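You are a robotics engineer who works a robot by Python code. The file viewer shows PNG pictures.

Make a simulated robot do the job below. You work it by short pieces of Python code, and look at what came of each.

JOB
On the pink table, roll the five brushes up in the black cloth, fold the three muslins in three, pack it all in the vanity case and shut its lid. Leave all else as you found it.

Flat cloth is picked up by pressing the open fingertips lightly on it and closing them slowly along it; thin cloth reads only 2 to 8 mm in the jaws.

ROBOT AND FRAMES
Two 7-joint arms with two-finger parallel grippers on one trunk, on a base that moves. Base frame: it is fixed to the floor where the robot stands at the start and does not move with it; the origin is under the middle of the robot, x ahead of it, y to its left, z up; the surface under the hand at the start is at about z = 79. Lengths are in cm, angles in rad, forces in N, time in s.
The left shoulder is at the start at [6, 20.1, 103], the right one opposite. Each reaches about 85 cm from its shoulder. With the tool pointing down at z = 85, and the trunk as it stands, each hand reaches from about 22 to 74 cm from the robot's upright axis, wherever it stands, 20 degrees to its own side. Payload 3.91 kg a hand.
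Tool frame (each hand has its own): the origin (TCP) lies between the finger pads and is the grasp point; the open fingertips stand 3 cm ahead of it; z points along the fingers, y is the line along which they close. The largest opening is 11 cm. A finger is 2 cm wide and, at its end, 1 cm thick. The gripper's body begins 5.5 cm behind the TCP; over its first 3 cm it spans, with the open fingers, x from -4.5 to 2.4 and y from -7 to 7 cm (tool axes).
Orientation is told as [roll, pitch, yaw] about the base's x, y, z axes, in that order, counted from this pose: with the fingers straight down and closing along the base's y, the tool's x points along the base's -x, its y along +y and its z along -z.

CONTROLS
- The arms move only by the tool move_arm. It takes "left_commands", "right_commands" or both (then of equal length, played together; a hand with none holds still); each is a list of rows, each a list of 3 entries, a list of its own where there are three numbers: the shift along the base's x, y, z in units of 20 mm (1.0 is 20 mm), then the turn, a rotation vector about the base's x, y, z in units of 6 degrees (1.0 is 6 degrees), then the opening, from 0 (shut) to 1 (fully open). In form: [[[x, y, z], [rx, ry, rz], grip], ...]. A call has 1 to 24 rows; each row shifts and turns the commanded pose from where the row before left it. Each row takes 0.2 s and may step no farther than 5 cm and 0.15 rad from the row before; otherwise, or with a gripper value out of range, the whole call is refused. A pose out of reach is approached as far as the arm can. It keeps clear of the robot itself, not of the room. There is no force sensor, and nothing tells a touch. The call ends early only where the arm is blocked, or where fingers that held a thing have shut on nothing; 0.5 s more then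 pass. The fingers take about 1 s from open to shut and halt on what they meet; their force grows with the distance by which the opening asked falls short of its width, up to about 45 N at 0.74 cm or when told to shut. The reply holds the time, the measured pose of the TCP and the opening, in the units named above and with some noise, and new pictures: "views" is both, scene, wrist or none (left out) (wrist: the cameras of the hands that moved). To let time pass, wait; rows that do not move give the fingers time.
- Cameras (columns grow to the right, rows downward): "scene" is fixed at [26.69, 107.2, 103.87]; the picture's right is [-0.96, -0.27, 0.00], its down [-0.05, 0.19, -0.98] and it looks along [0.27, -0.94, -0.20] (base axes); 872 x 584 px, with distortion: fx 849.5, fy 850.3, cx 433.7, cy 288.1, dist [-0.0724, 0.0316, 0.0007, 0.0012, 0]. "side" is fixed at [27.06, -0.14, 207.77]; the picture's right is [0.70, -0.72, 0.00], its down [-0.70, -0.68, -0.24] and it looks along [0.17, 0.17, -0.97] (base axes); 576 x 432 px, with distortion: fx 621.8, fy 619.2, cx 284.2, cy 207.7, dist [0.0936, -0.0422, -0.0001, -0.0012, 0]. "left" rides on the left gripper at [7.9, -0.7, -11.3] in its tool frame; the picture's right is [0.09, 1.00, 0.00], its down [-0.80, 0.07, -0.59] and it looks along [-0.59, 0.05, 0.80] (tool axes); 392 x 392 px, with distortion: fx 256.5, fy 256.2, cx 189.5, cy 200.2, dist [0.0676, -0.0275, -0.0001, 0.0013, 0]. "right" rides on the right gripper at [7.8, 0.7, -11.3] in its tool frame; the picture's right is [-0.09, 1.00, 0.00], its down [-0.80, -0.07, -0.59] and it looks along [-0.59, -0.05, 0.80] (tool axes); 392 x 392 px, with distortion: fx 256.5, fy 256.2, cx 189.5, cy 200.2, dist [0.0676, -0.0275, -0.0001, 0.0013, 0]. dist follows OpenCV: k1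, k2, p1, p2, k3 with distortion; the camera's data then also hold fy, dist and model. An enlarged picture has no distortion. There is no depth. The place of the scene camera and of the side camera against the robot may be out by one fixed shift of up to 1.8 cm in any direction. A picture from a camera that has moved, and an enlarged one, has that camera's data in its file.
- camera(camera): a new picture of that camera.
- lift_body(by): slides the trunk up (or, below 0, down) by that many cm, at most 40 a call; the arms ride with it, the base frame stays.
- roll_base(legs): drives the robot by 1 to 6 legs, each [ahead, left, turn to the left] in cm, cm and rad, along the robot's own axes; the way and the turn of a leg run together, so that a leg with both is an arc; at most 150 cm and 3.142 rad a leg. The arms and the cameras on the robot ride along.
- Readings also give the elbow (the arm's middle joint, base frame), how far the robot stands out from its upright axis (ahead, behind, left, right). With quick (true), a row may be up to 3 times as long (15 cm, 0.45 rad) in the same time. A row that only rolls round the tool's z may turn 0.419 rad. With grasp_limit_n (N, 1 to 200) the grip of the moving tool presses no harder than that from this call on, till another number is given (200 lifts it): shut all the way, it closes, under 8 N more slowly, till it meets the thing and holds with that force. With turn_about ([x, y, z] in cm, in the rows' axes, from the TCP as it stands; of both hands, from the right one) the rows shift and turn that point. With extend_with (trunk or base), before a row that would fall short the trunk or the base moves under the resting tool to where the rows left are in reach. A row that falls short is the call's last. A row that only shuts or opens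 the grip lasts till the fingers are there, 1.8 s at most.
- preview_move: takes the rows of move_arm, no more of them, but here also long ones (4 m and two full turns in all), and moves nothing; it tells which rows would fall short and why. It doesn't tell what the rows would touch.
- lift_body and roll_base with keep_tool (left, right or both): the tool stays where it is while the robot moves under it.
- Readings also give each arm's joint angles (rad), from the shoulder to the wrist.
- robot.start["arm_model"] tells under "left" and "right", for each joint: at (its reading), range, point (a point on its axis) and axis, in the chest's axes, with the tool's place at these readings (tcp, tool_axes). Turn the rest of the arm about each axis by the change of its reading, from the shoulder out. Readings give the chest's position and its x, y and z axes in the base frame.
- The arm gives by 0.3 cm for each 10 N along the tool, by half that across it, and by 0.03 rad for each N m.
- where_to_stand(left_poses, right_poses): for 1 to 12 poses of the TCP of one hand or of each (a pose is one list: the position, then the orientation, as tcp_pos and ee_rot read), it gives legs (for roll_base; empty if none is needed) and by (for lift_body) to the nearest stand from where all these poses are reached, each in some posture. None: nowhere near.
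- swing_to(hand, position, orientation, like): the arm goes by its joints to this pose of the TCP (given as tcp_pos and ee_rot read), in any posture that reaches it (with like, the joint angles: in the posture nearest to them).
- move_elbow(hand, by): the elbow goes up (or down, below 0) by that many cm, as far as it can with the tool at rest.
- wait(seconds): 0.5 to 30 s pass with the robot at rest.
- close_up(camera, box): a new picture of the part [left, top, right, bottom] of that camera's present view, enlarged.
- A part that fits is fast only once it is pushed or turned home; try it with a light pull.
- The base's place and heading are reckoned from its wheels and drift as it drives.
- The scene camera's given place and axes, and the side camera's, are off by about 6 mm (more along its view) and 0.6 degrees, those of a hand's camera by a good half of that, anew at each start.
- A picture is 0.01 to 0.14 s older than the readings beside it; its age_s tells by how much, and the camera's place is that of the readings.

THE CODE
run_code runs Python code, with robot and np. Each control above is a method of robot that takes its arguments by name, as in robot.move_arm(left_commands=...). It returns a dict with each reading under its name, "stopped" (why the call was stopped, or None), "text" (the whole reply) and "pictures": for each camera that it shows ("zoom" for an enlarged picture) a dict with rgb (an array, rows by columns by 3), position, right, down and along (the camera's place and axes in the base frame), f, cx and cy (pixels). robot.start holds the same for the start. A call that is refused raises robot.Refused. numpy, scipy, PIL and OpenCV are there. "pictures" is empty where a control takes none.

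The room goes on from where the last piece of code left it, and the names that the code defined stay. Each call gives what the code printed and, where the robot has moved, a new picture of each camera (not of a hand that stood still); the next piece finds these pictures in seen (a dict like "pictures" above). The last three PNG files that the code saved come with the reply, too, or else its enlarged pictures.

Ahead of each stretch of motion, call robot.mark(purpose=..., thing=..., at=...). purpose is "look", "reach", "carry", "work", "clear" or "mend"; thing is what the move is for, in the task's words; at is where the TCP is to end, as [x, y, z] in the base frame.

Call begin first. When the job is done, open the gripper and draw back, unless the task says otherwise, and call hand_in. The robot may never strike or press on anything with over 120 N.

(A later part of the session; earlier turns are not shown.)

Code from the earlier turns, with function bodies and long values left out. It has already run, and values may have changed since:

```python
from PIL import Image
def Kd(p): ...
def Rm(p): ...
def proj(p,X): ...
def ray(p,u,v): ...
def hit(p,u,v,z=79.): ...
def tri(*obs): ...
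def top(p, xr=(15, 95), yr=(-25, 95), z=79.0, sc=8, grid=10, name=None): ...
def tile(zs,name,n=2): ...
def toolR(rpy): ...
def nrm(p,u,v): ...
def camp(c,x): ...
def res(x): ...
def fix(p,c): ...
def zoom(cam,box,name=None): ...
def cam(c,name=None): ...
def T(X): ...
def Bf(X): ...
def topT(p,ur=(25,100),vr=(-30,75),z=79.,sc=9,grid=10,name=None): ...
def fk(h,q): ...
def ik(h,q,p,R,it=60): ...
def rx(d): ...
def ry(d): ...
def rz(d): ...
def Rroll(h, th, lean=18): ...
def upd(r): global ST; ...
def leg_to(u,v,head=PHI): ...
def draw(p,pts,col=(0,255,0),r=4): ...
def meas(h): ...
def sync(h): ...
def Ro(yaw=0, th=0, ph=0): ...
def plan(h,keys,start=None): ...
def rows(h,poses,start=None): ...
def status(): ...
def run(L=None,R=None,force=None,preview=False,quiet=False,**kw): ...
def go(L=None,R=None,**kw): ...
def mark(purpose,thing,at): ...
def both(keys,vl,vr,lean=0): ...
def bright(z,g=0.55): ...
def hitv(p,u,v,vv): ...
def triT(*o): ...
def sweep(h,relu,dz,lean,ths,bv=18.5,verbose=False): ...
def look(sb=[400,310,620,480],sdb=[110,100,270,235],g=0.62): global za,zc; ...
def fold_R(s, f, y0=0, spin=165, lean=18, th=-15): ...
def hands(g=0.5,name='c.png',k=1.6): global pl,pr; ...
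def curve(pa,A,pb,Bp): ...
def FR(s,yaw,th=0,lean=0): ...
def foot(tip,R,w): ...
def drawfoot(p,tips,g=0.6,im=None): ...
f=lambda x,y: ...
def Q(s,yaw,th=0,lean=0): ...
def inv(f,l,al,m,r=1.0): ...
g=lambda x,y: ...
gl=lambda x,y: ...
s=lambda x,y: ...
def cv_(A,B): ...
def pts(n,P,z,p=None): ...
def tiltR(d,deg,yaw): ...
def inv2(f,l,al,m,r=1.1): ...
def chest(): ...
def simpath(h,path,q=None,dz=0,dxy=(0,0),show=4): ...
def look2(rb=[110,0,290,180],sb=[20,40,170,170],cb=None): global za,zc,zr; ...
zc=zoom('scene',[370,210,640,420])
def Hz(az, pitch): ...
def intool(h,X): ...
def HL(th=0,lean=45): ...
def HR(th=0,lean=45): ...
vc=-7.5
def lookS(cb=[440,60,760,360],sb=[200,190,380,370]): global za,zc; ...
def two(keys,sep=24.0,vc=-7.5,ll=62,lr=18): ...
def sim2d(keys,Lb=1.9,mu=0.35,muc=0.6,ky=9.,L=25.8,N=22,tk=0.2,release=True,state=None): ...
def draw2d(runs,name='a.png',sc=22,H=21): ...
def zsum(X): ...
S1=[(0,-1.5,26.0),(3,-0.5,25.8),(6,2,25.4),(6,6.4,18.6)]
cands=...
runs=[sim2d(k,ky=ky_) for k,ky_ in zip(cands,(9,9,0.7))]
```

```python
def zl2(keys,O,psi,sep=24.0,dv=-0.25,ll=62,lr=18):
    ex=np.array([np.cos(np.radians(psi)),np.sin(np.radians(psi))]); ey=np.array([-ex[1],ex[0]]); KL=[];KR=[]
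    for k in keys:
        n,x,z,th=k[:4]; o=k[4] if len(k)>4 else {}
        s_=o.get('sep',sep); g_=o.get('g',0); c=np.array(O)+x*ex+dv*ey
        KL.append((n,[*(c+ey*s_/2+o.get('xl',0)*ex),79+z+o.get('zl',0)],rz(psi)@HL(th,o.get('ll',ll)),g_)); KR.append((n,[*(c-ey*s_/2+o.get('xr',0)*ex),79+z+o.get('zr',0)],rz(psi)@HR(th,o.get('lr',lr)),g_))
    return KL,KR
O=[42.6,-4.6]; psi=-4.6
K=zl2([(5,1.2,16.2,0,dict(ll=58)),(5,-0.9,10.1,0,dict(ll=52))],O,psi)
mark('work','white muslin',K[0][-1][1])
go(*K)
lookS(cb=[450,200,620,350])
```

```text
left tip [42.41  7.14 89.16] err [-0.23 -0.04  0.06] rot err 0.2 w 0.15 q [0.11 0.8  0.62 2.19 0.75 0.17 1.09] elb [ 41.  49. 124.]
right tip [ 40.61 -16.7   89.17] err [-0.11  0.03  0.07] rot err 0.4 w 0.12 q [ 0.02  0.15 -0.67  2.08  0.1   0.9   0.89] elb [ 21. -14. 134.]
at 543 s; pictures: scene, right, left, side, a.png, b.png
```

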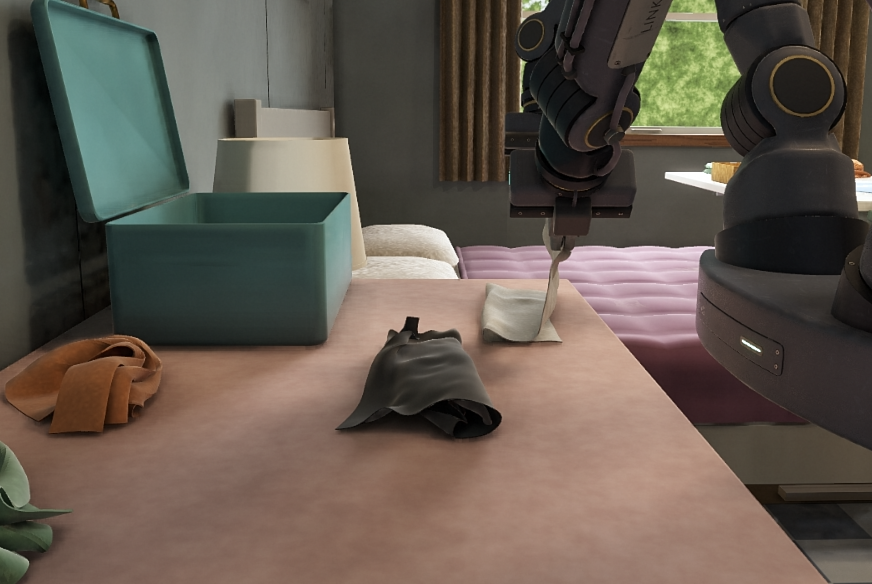

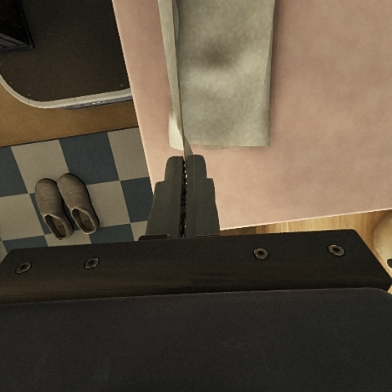

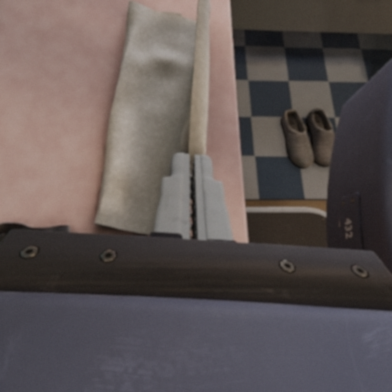

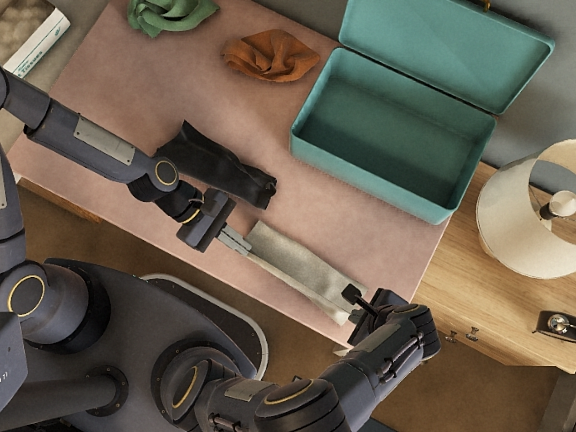

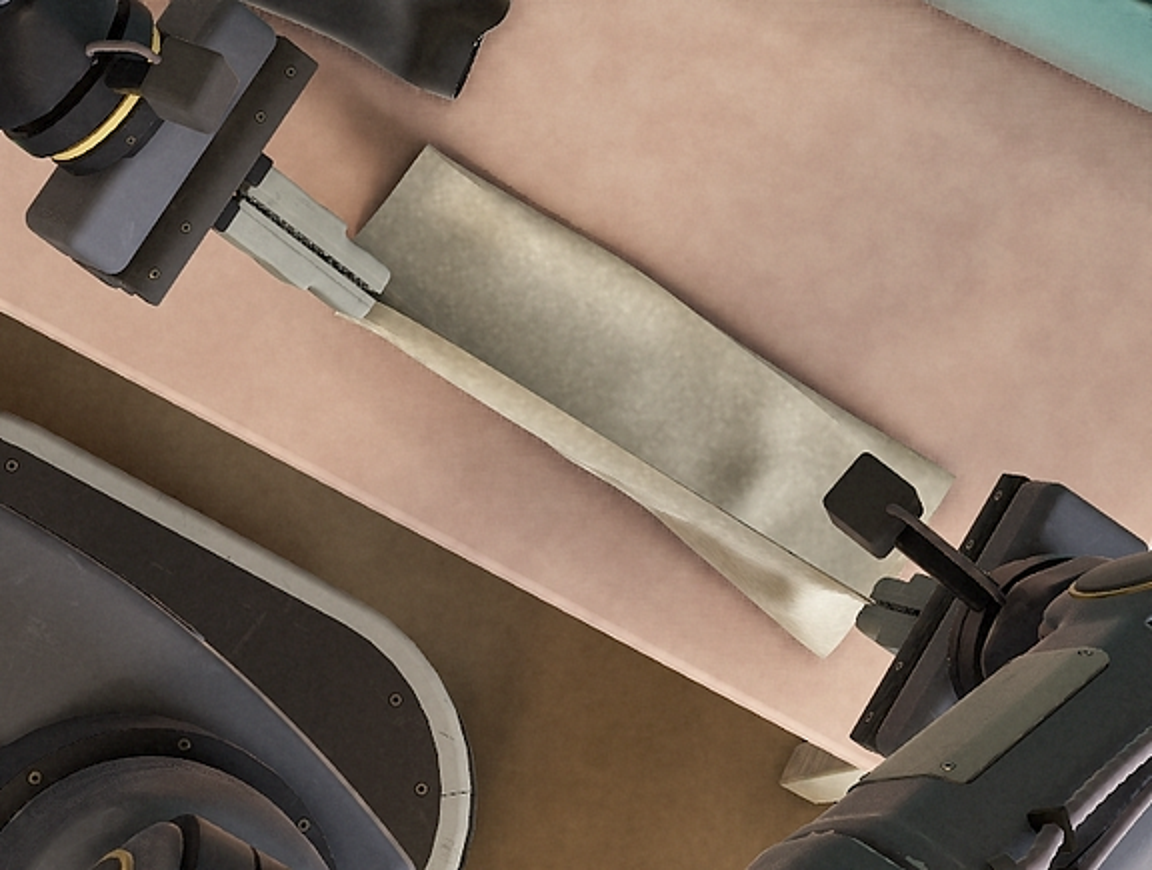

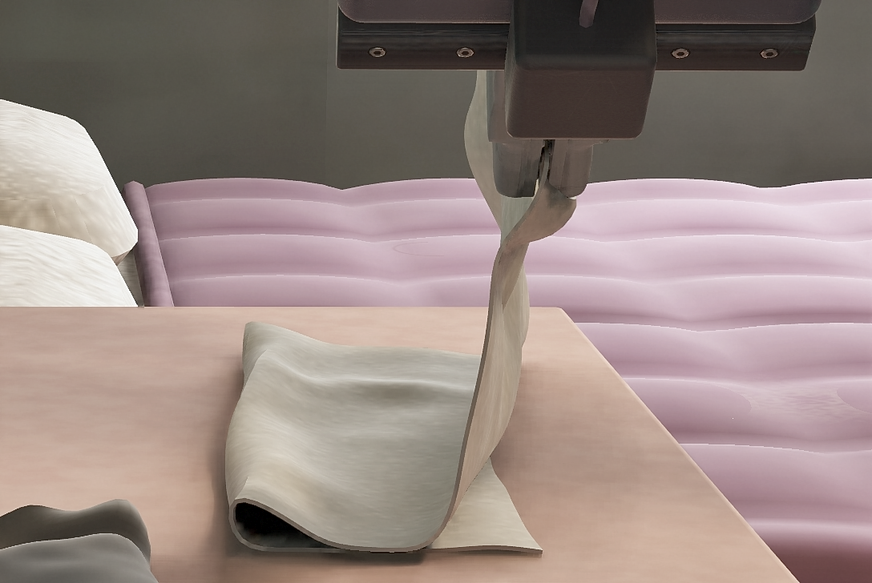

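```python
pts('fold1',np.array([(430,145),(540,213),(660,288),(800,382),(955,479)])/2,79.9)
pts('hem/near',np.array([(335,313),(600,480),(700,555),(823,657)])/2,79.4)
E=np.array([hitv(zc,*q,9.3)[[0,2]] for q in [(543,551),(430,549),(260,548),(238,535),(231,512),(243,499),(290,518),(340,546),(400,549),(435,540),(455,505),(468,420),(488,320),(499,255)]]); print(E.T)
print('len',np.cumsum(np.linalg.norm(np.diff(E,axis=0),axis=1)))
hands(0.8,k=2.2)
```

```text
fold1 [(50.7, 9.2), (50.3, 3.6), (49.8, -2.4), (48.9, -9.5), (48.3, -17.1)]
hem/near [(42.5, 9.4), (41.4, -3.9), (40.5, -9.1), (39.2, -15.5)]
[[42.38 45.38 49.89 50.48 50.67 50.36 49.11 47.77 46.18 45.26 44.75 44.47 44.02 43.78]
 [79.03 79.09 79.13 79.49 80.11 80.47 79.95 79.18 79.09 79.34 80.29 82.59 85.27 87.  ]]
len [ 3.    7.51  8.2   8.86  9.33 10.68 12.22 13.82 14.77 15.85 18.17 20.89 22.63]
at 543 s; pictures: c.png
```

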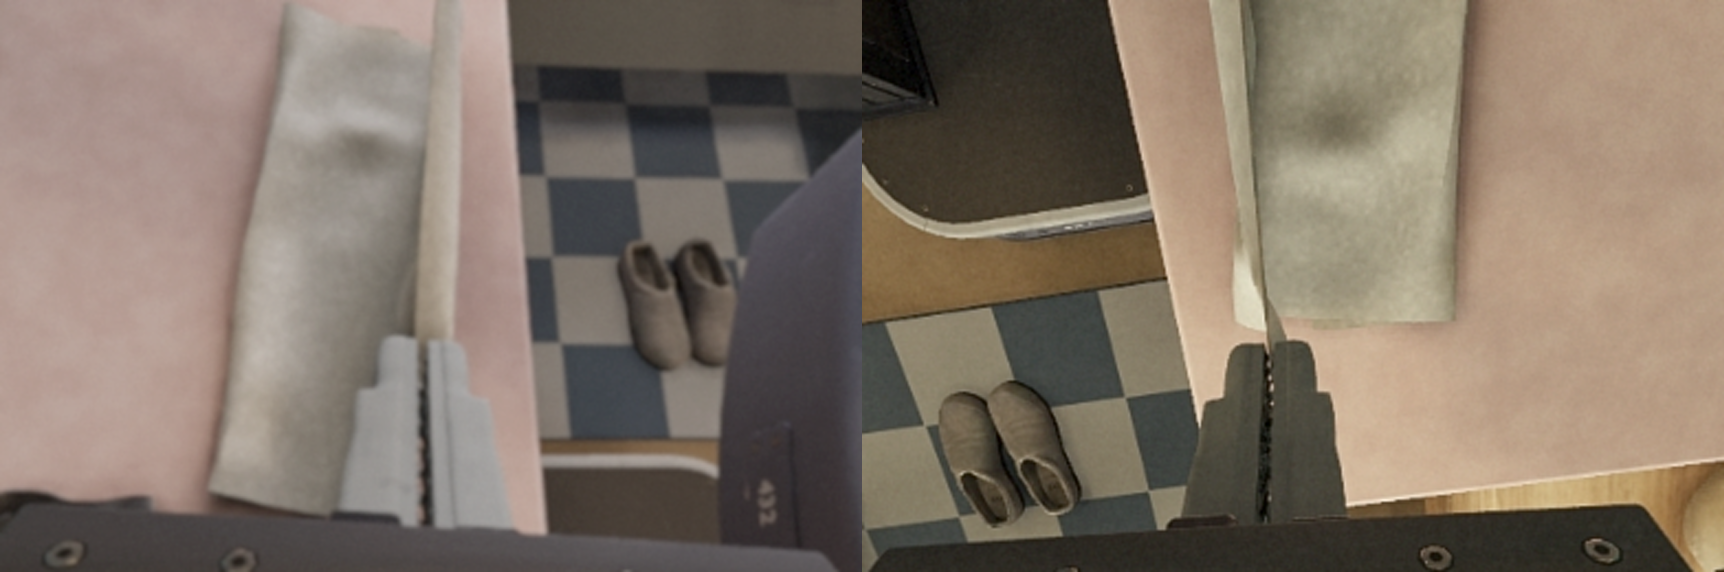

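```python
O=[41.3,-3.55]; psi=-5.2
K=zl2([(3,0.3,9.7,0,dict(ll=50,zl=-1.6,xl=-0.6,xr=0.5)),(4,5.0,7.5,8,dict(ll=46,zl=-1.7,xl=-0.8,xr=0.3)),(4,7.9,2.8,15,dict(ll=44,xl=-0.9))],O,psi,dv=-0.6)
mark('work','white muslin',K[0][-1][1])
go(*K)
lookS(cb=[450,220,620,350]); hands(0.8,k=2.2)
```

```text
left tip [49.12  7.1  81.82] err [-0.18 -0.07  0.02] rot err 0.3 w 0.15 q [-0.19  0.99  0.16  1.77  0.6   0.62  1.4 ] elb [ 44.  39. 122.]
right tip [ 47.94 -16.7   81.78] err [-0.08  0.11 -0.02] rot err 0.2 w 0.12 q [ 0.07  0.66 -0.62  1.71  0.27  1.06  0.96] elb [ 37. -13. 128.]
at 545 s; pictures: scene, right, left, side, a.png, b.png, c.png
```

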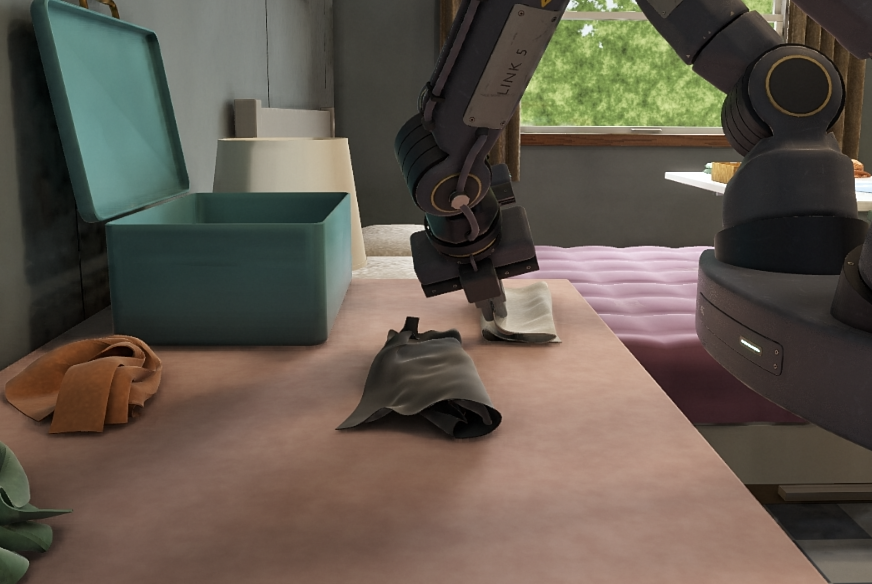

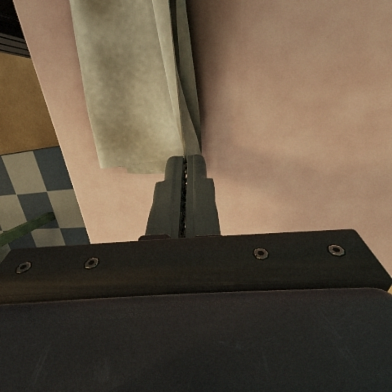

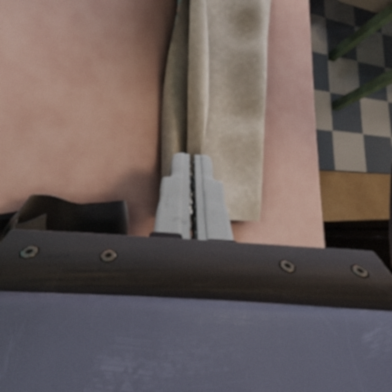

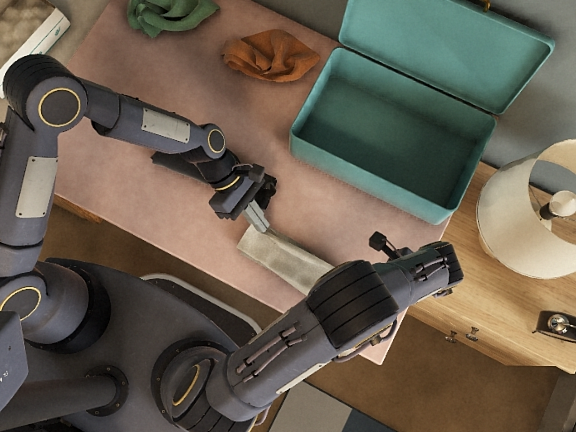

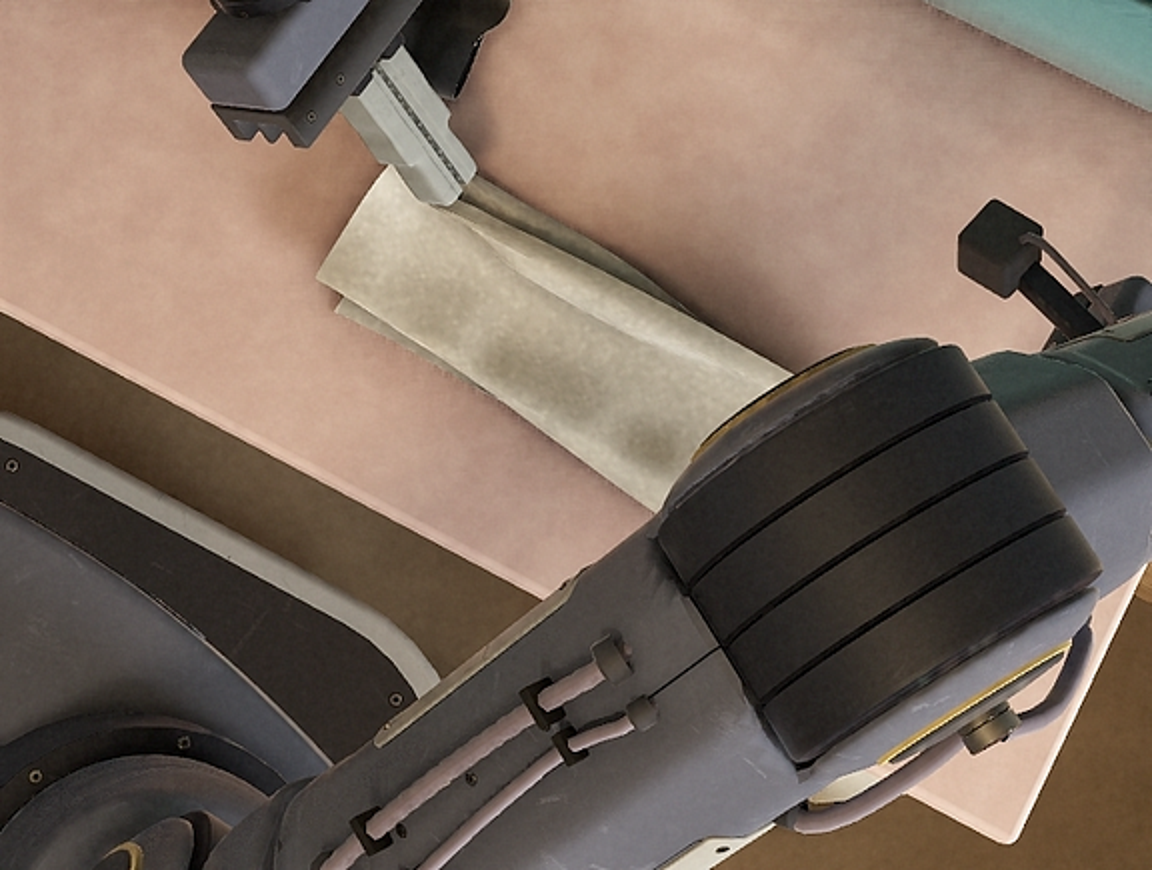

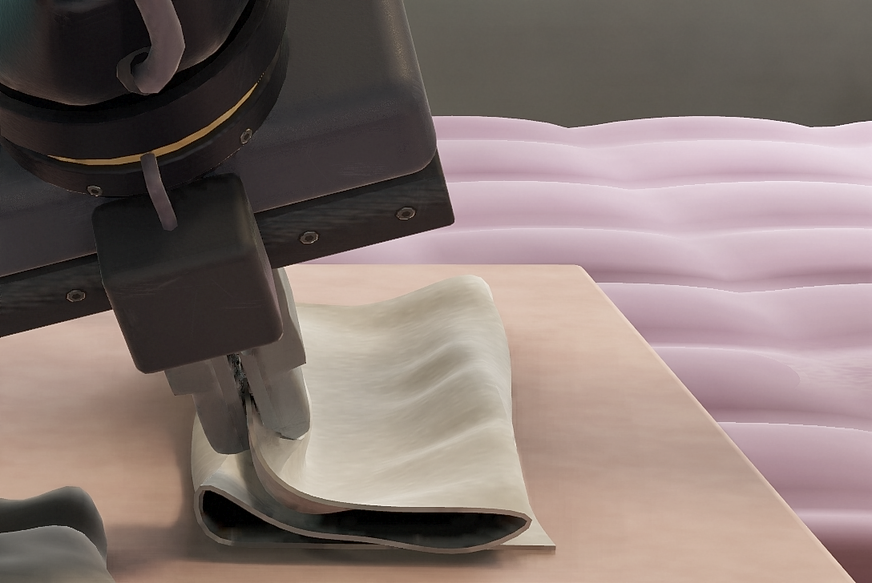

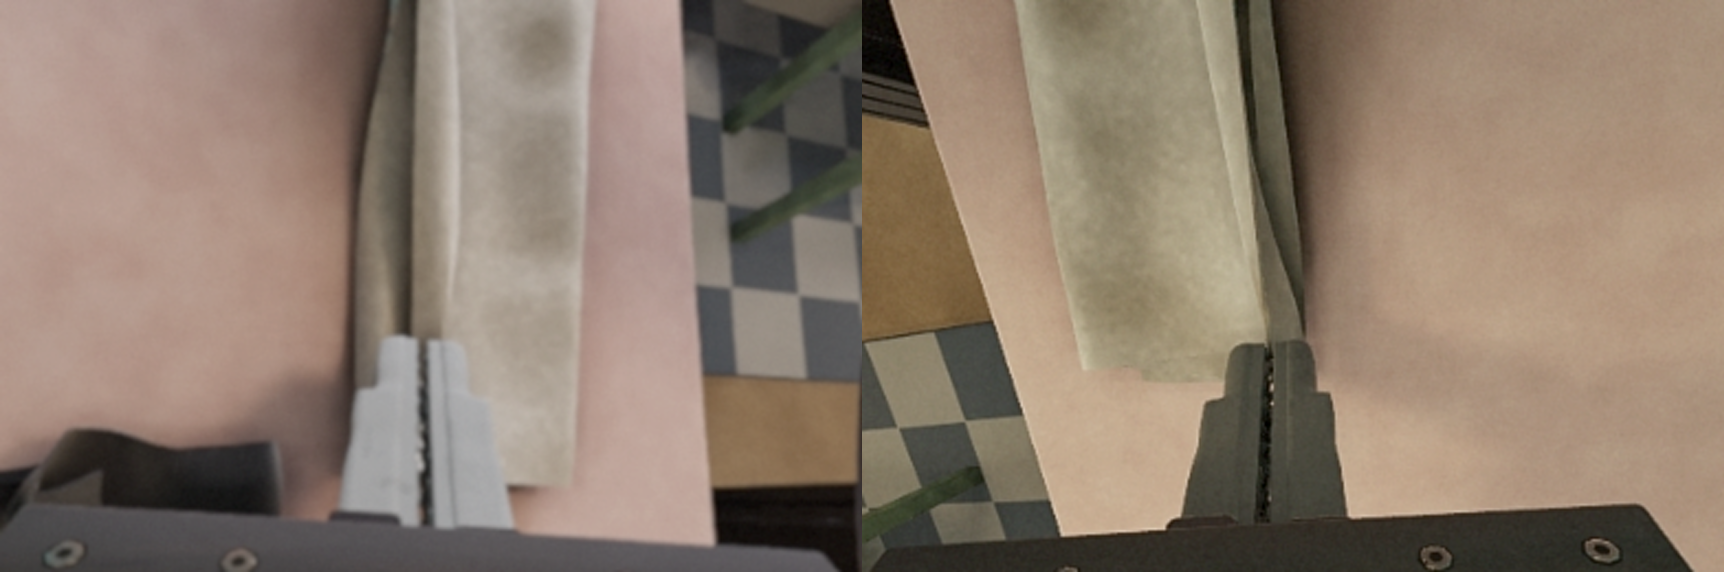

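```python
K=zl2([(3,8.9,2.1,18,dict(ll=38,xl=-0.7)),(3,9.9,2.2,18,dict(ll=38,xl=-0.7,g=1.8)),(2,11,3.0,15,dict(ll=35,xl=-0.5,g=2.2,sep=24.5)),(5,12,14,5,dict(ll=25,lr=15,g=3,sep=30))],O,psi,dv=-0.6)
go(K[0][:1],K[1][:1],quiet=True)
mark('clear','white muslin',K[0][-1][1])
go(K[0][1:],K[1][1:])
lookS(cb=[450,240,600,360])
```

```text
left tip [54.35  9.68 93.06] err [-0.2  -0.02  0.06] rot err 0.2 w 2.88 q [-0.59  0.73 -0.16  1.58  0.29  0.92  1.81] elb [ 36.  35. 131.]
right tip [ 51.77 -20.15  93.02] err [-0.06  0.02  0.02] rot err 0.5 w 3.12 q [-0.03  0.43 -0.67  1.59  0.17  1.2   1.02] elb [ 30. -12. 132.]
at 549 s; pictures: scene, right, left, side, a.png, b.png
```

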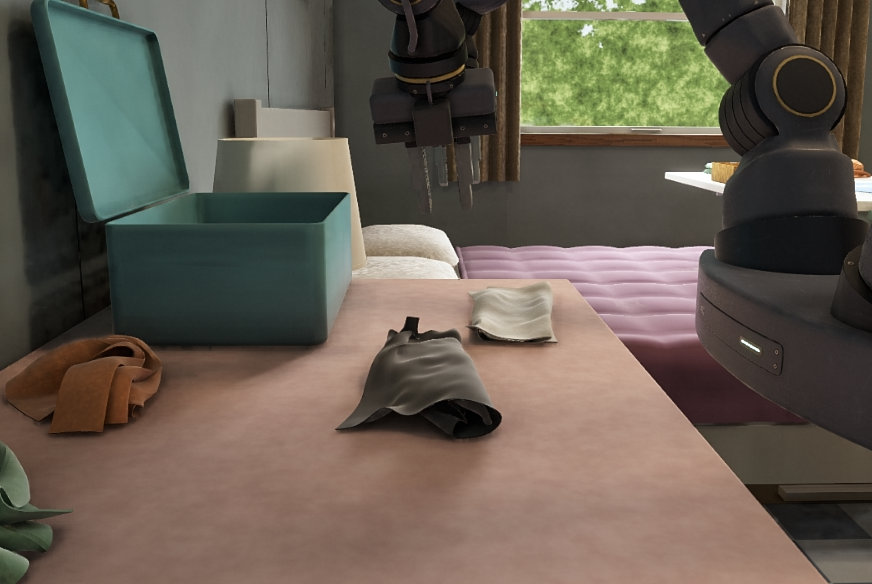

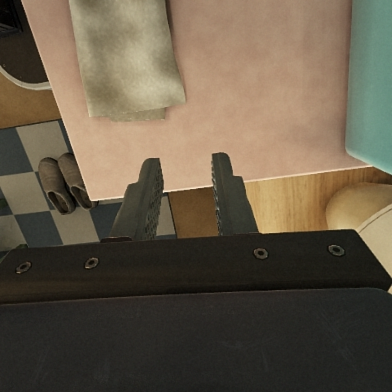

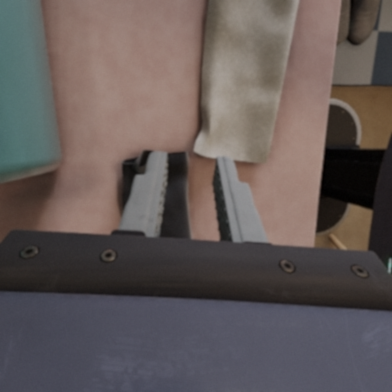

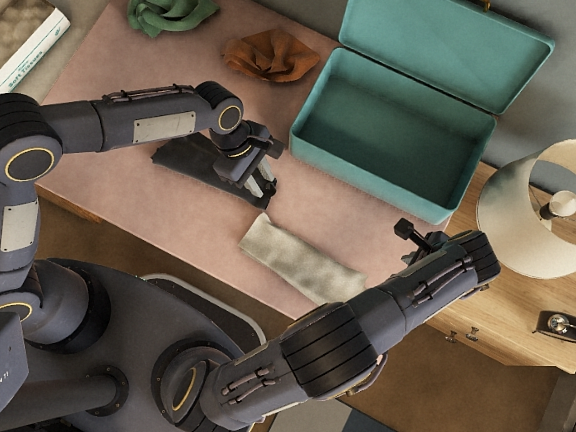

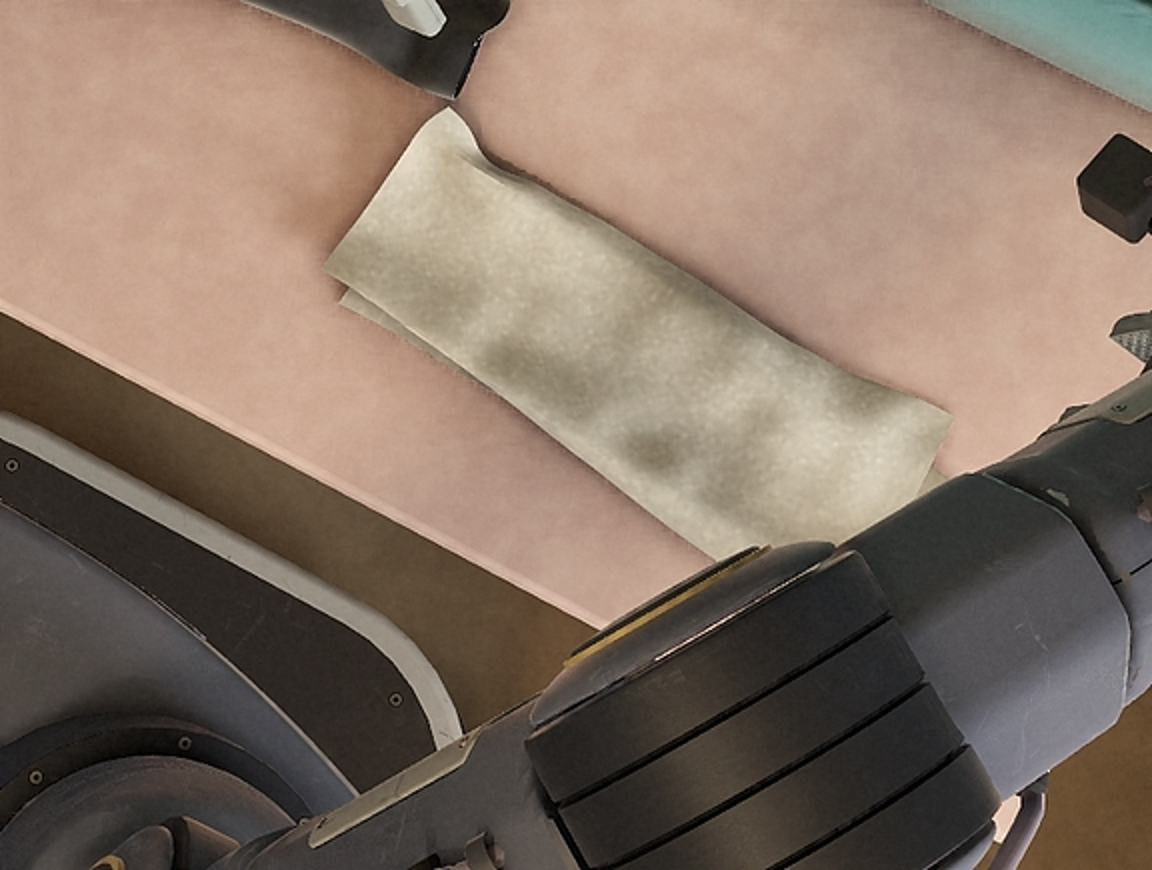

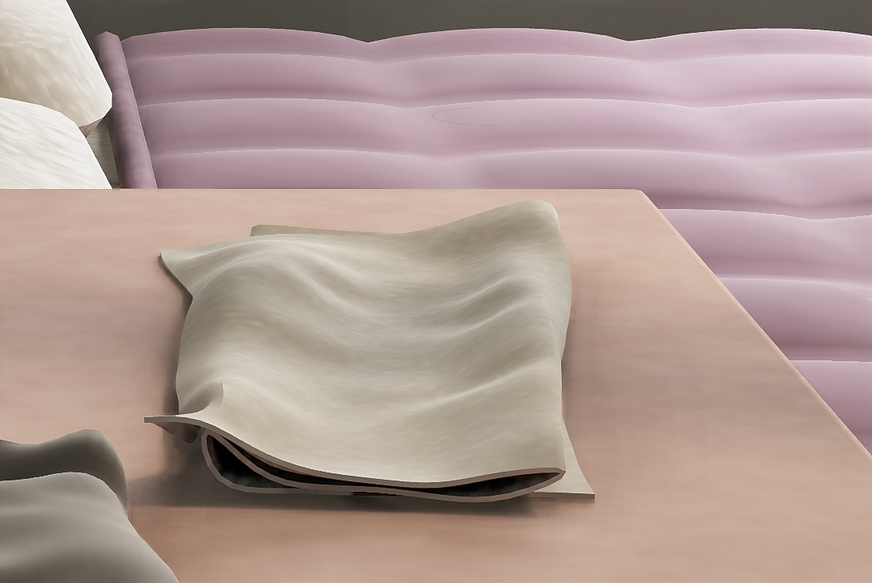

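```python
pts('white top',np.array([(448,107),(650,243),(952,413),(325,268),(520,407),(715,557)])/2,80.3)
za=zoom('side',[215,15,325,95]); Image.fromarray(bright(za,0.65)).resize((1152,870),Image.BICUBIC).save('a.png')
zc=zoom('scene',[0,325,175,445]); Image.fromarray(bright(zc,0.65)).save('b.png')
zg=zoom('side',[120,0,225,50]); Image.fromarray(bright(zg,0.7)).resize((1152,870),Image.BICUBIC).save('c.png')
```

```text
white top [(52.5, 9.3), (51.2, -1.2), (50.7, -15.8), (43.8, 10.6), (42.4, 0.5), (40.7, -9.6)]
at 549 s; pictures: a.png, b.png, c.png
```

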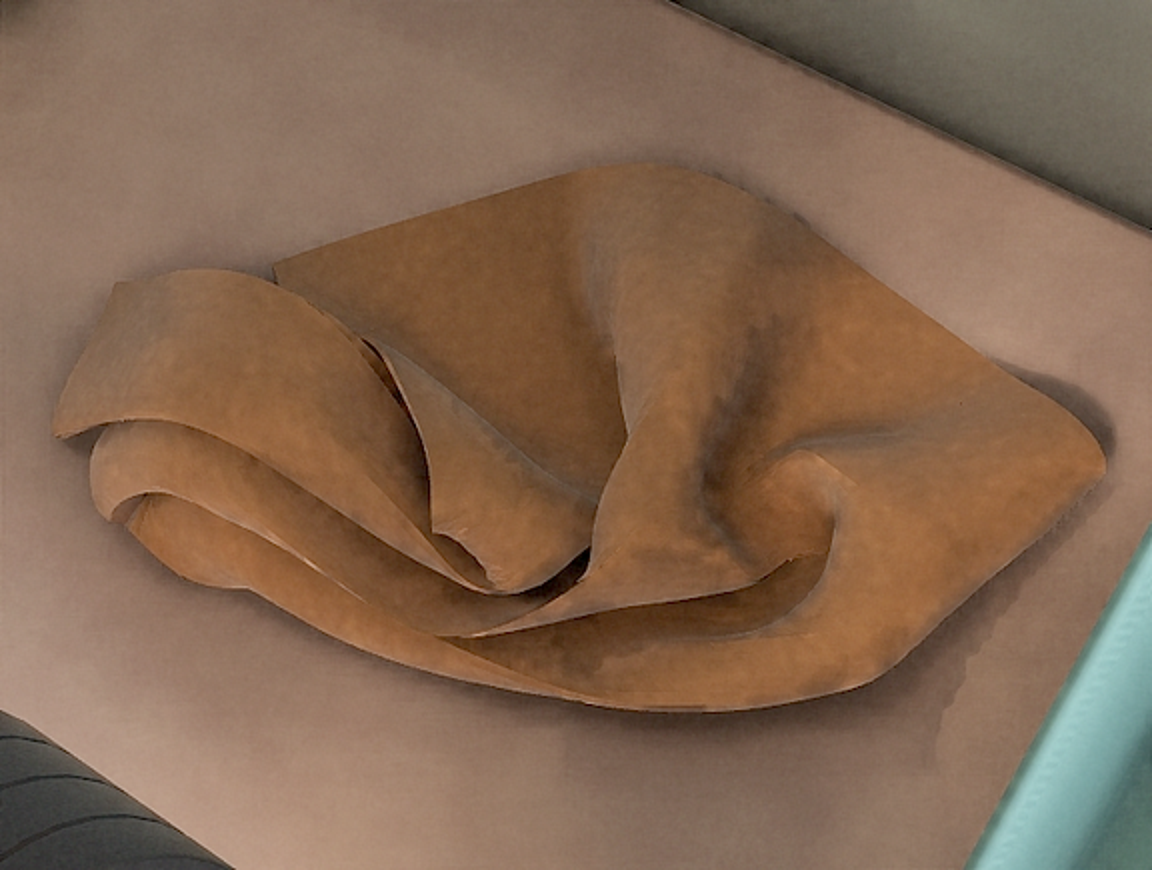

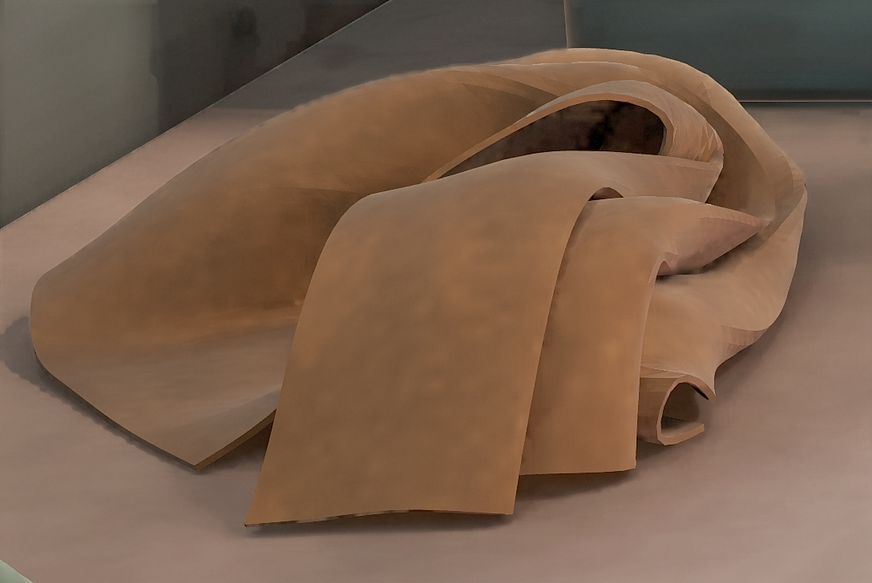

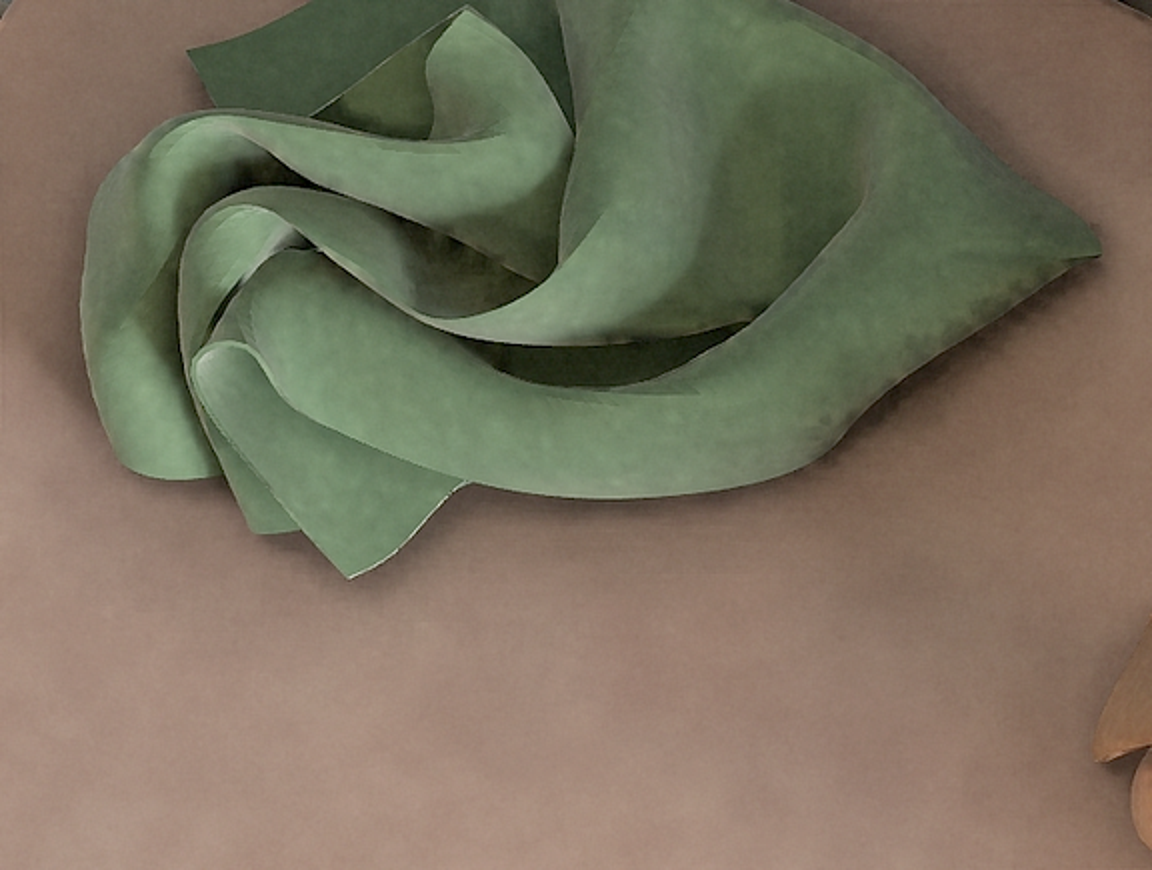

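```python
za=zoom('side',[215,35,270,77]); Image.fromarray(bright(za,0.6)).resize((1152,870),Image.BICUBIC).save('a.png')
zc=zoom('scene',[0,340,145,440]); Image.fromarray(bright(zc,0.6)).save('b.png')
```

```text
at 549 s; pictures: a.png, b.png
```

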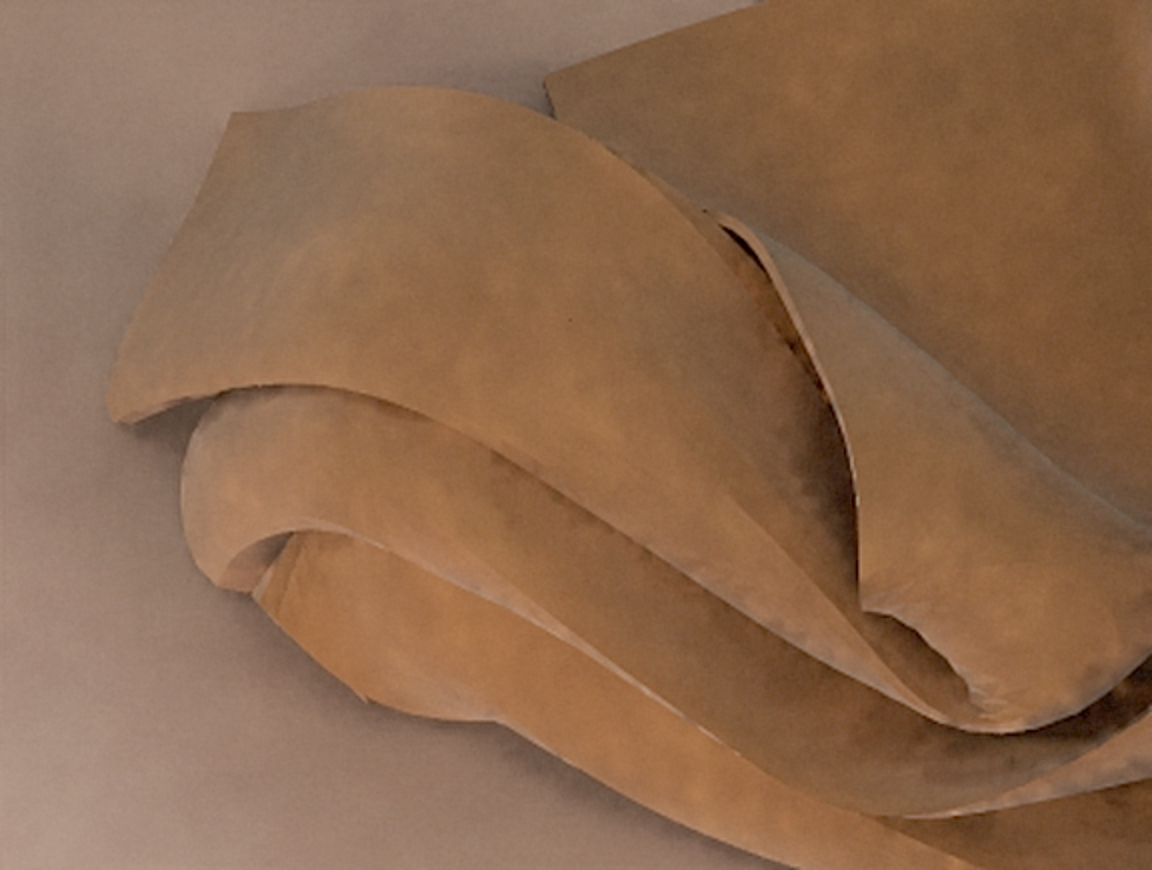

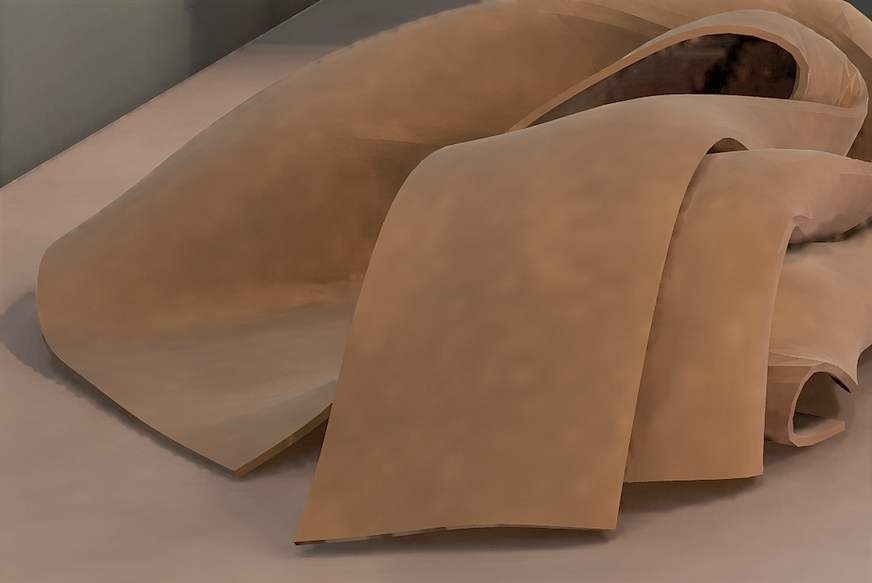

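```python
print('P1',triT((za,232/2,113/2),(zc,295,543)))
print('Q',triT((za,118/2,422/2),(zc,615,528)))
print('P2',triT((za,545/2,78/2),(zc,237,474)))
print('P1 up')
for X,e in curve(zc,[(310,490),(330,410),(355,310),(385,220),(420,165),(510,130)],za,np.array([(232,113),(290,105),(340,92),(400,86),(480,94),(560,120),(640,170),(720,225)])/2): print(X,round(e,2))
print('P2 left')
for X,e in curve(zc,[(180,445),(120,408),(60,360)],za,np.array([(545,78),(650,40),(770,0),(1000,-75),(1200,-140)])/2): print(X,round(e,2))
print('arch')
for X,e in curve(zc,[(520,125),(600,72),(680,32),(740,22),(790,45)],za,np.array([(700,208),(740,228),(780,280),(820,370),(850,450),(860,520),(860,610)])/2): print(X,round(e,2))
zc2=zoom('scene',[0,430,110,584]); Image.fromarray(bright(zc2,0.65)).save('b.png')
```

```text
P1 (array([84.08, 35.76, 79.28]), [0.01, 0.01])
Q (array([80.32, 35.08, 79.2 ]), [0.02, 0.02])
P2 (array([86.08, 32.98, 79.17]), [0.0, 0.0])
P1 up
[84.08 35.25 79.8 ] 0.0
[84.04 34.58 80.62] 0.0
[84.04 33.62 81.63] 0.0
[84.02 32.53 82.49] 0.02
[83.44 32.72 83.31] 0.0
[83.68 29.36 82.81] 0.04
P2 left
[87.32 31.9  79.18] 0.0
[88.75 30.58 79.23] 0.0
[90.27 29.07 79.39] 0.0
arch
[83.69 28.9  82.73] 0.0
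[82.92 27.94 83.21] 0.01
[82.09 27.06 83.55] 0.0
[81.45 26.47 83.53] 0.0
[80.89 26.12 83.09] 0.0
at 549 s; pictures: b.png
```

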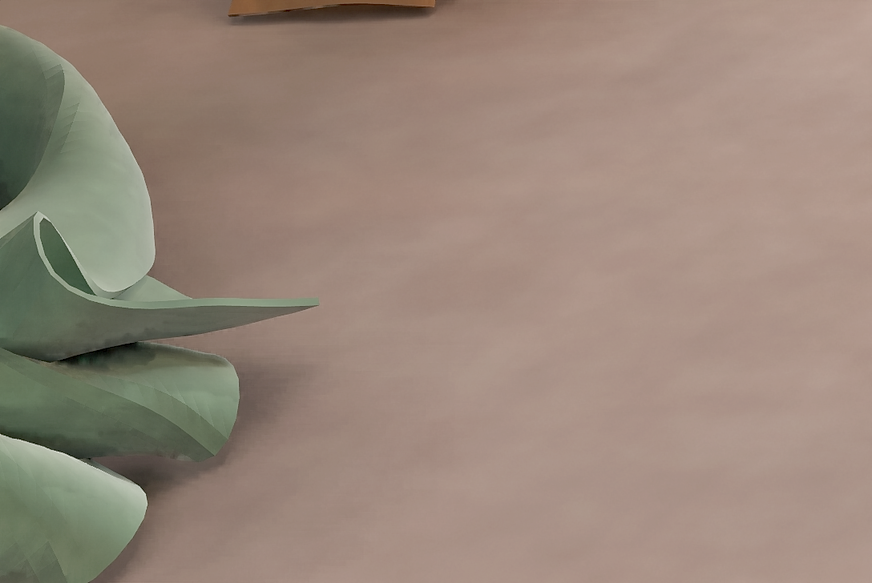

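```python
zg=zoom('side',[125,15,175,53]); Image.fromarray(bright(zg,0.7)).resize((1152,870),Image.BICUBIC).save('a.png')
zc2=zoom('scene',[0,470,100,560]); Image.fromarray(bright(zc2,0.65)).save('b.png')
```

```text
at 549 s; pictures: a.png, b.png
```

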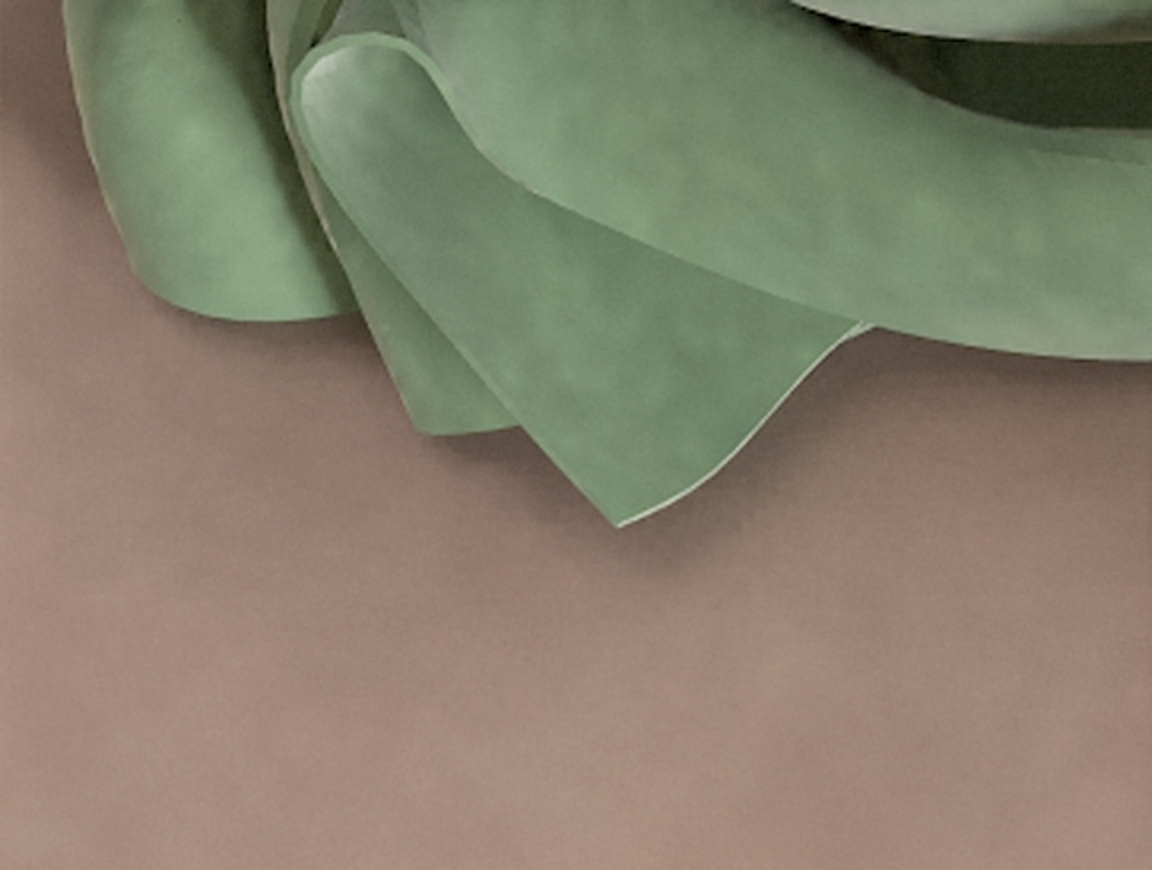

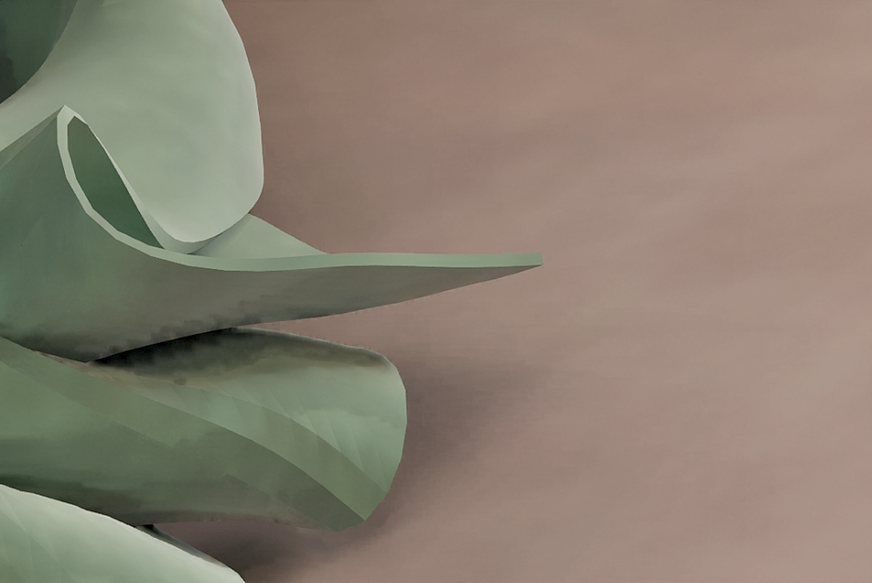

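```python
print('G1',triT((zg,619/2,526/2),(zc2,542,259)))
print('left edge')
for X,e in curve(zc2,[(460,259),(370,258),(280,265),(190,262),(110,230),(65,150)],zg,np.array([(619,526),(520,425),(420,310),(340,205),(300,130),(297,80),(340,42)])/2): print(X,round(e,2))
print('right edge')
for X,e in curve(zg,np.array([(660,508),(710,477),(770,412),(830,350),(870,325)])/2,zc2,[(542,266),(450,290),(380,305),(300,316),(230,326),(160,340),(90,360)]): print(X,round(e,2))
print('under pleat',triT((zg,425/2,433/2),(zc2,368,520)))
```

```text
G1 (array([76.35, 50.1 , 80.3 ]), [0.0, 0.0])
left edge
[76.59 51.14 80.81] 0.0
[76.89 52.11 81.3 ] 0.0
[77.22 52.96 81.66] 0.0
[77.56 53.71 82.06] 0.0
[77.96 54.12 82.54] 0.0
[78.41 53.82 83.1 ] 0.0
right edge
[76.8  49.96 80.06] 0.0
[77.41 49.8  79.84] 0.0
[78.38 49.74 79.62] 0.0
[79.31 49.64 79.45] 0.0
[79.79 49.5  79.3 ] 0.0
under pleat (array([76.77, 52.8 , 79.26]), [0.02, 0.02])
at 549 s; pictures: none, as the robot has not moved
```

```python
def unit(a): a=np.array(a,float); return a/np.linalg.norm(a)
def cornerR(b,n,al,sy=1):
    b=unit(b); n=unit(np.array(n)-b*np.dot(n,b)); a=np.radians(al)
    z=np.cos(a)*b-np.sin(a)*n; y=sy*(np.sin(a)*b+np.cos(a)*n); return np.stack([np.cross(y,z),y,z],1)
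G1=np.array([76.35,50.1,80.3]); bG=unit([0.88,0.48,0.04]); nG=unit([0.1,-0.25,0.96])
RG=cornerR(bG,nG,60); print(RG.T)
tipG=G1+1.0*bG+[0,0,0.17]
print('foot z',foot(tipG,RG,2.6)[...,2].min())
K=[(11,[62,32,95],Ro(10,-10,0),2.6),(10,tipG-5*RG[:,2],RG,2.6),(4,tipG,None,2.6)]
P=plan('left',K); print(simpath('left',P,show=5)[1]); r=go(K,preview=True)
```

```text
[[-0.47  0.84  0.27]
 [ 0.81  0.29  0.52]
 [ 0.36  0.46 -0.81]]
foot z 79.0555078991793
4 [57. 19. 94.] q [-0.52  0.62 -0.16  1.6  -0.03  1.04  1.31] e 0.000 elb [ 35.  37. 132.] wr [ 59.  23. 117.]
9 [61. 30. 95.] q [-0.38  0.49 -0.16  1.67 -0.33  0.96  0.71] e 0.000 elb [ 33.  41. 133.] wr [ 58.  31. 118.]
14 [67. 40. 92.] q [-0.24  0.62 -0.16  1.52 -0.61  0.97  0.1 ] e 0.000 elb [ 37.  41. 130.] wr [ 63.  34. 115.]
19 [75. 47. 86.] q [-0.15  0.85 -0.22  1.41 -0.98  0.77 -0.33] e 0.000 elb [ 43.  41. 125.] wr [ 67.  37. 106.]
24 [77. 51. 81.] q [-0.08  0.99 -0.26  1.32 -1.08  0.64 -0.38] e 0.000 elb [ 46.  41. 121.] wr [ 69.  40. 100.]
0.9649571111886759
left rows 25 max step 2.65 0.144
every row is in reach
at 549 s; pictures: scene, side
```

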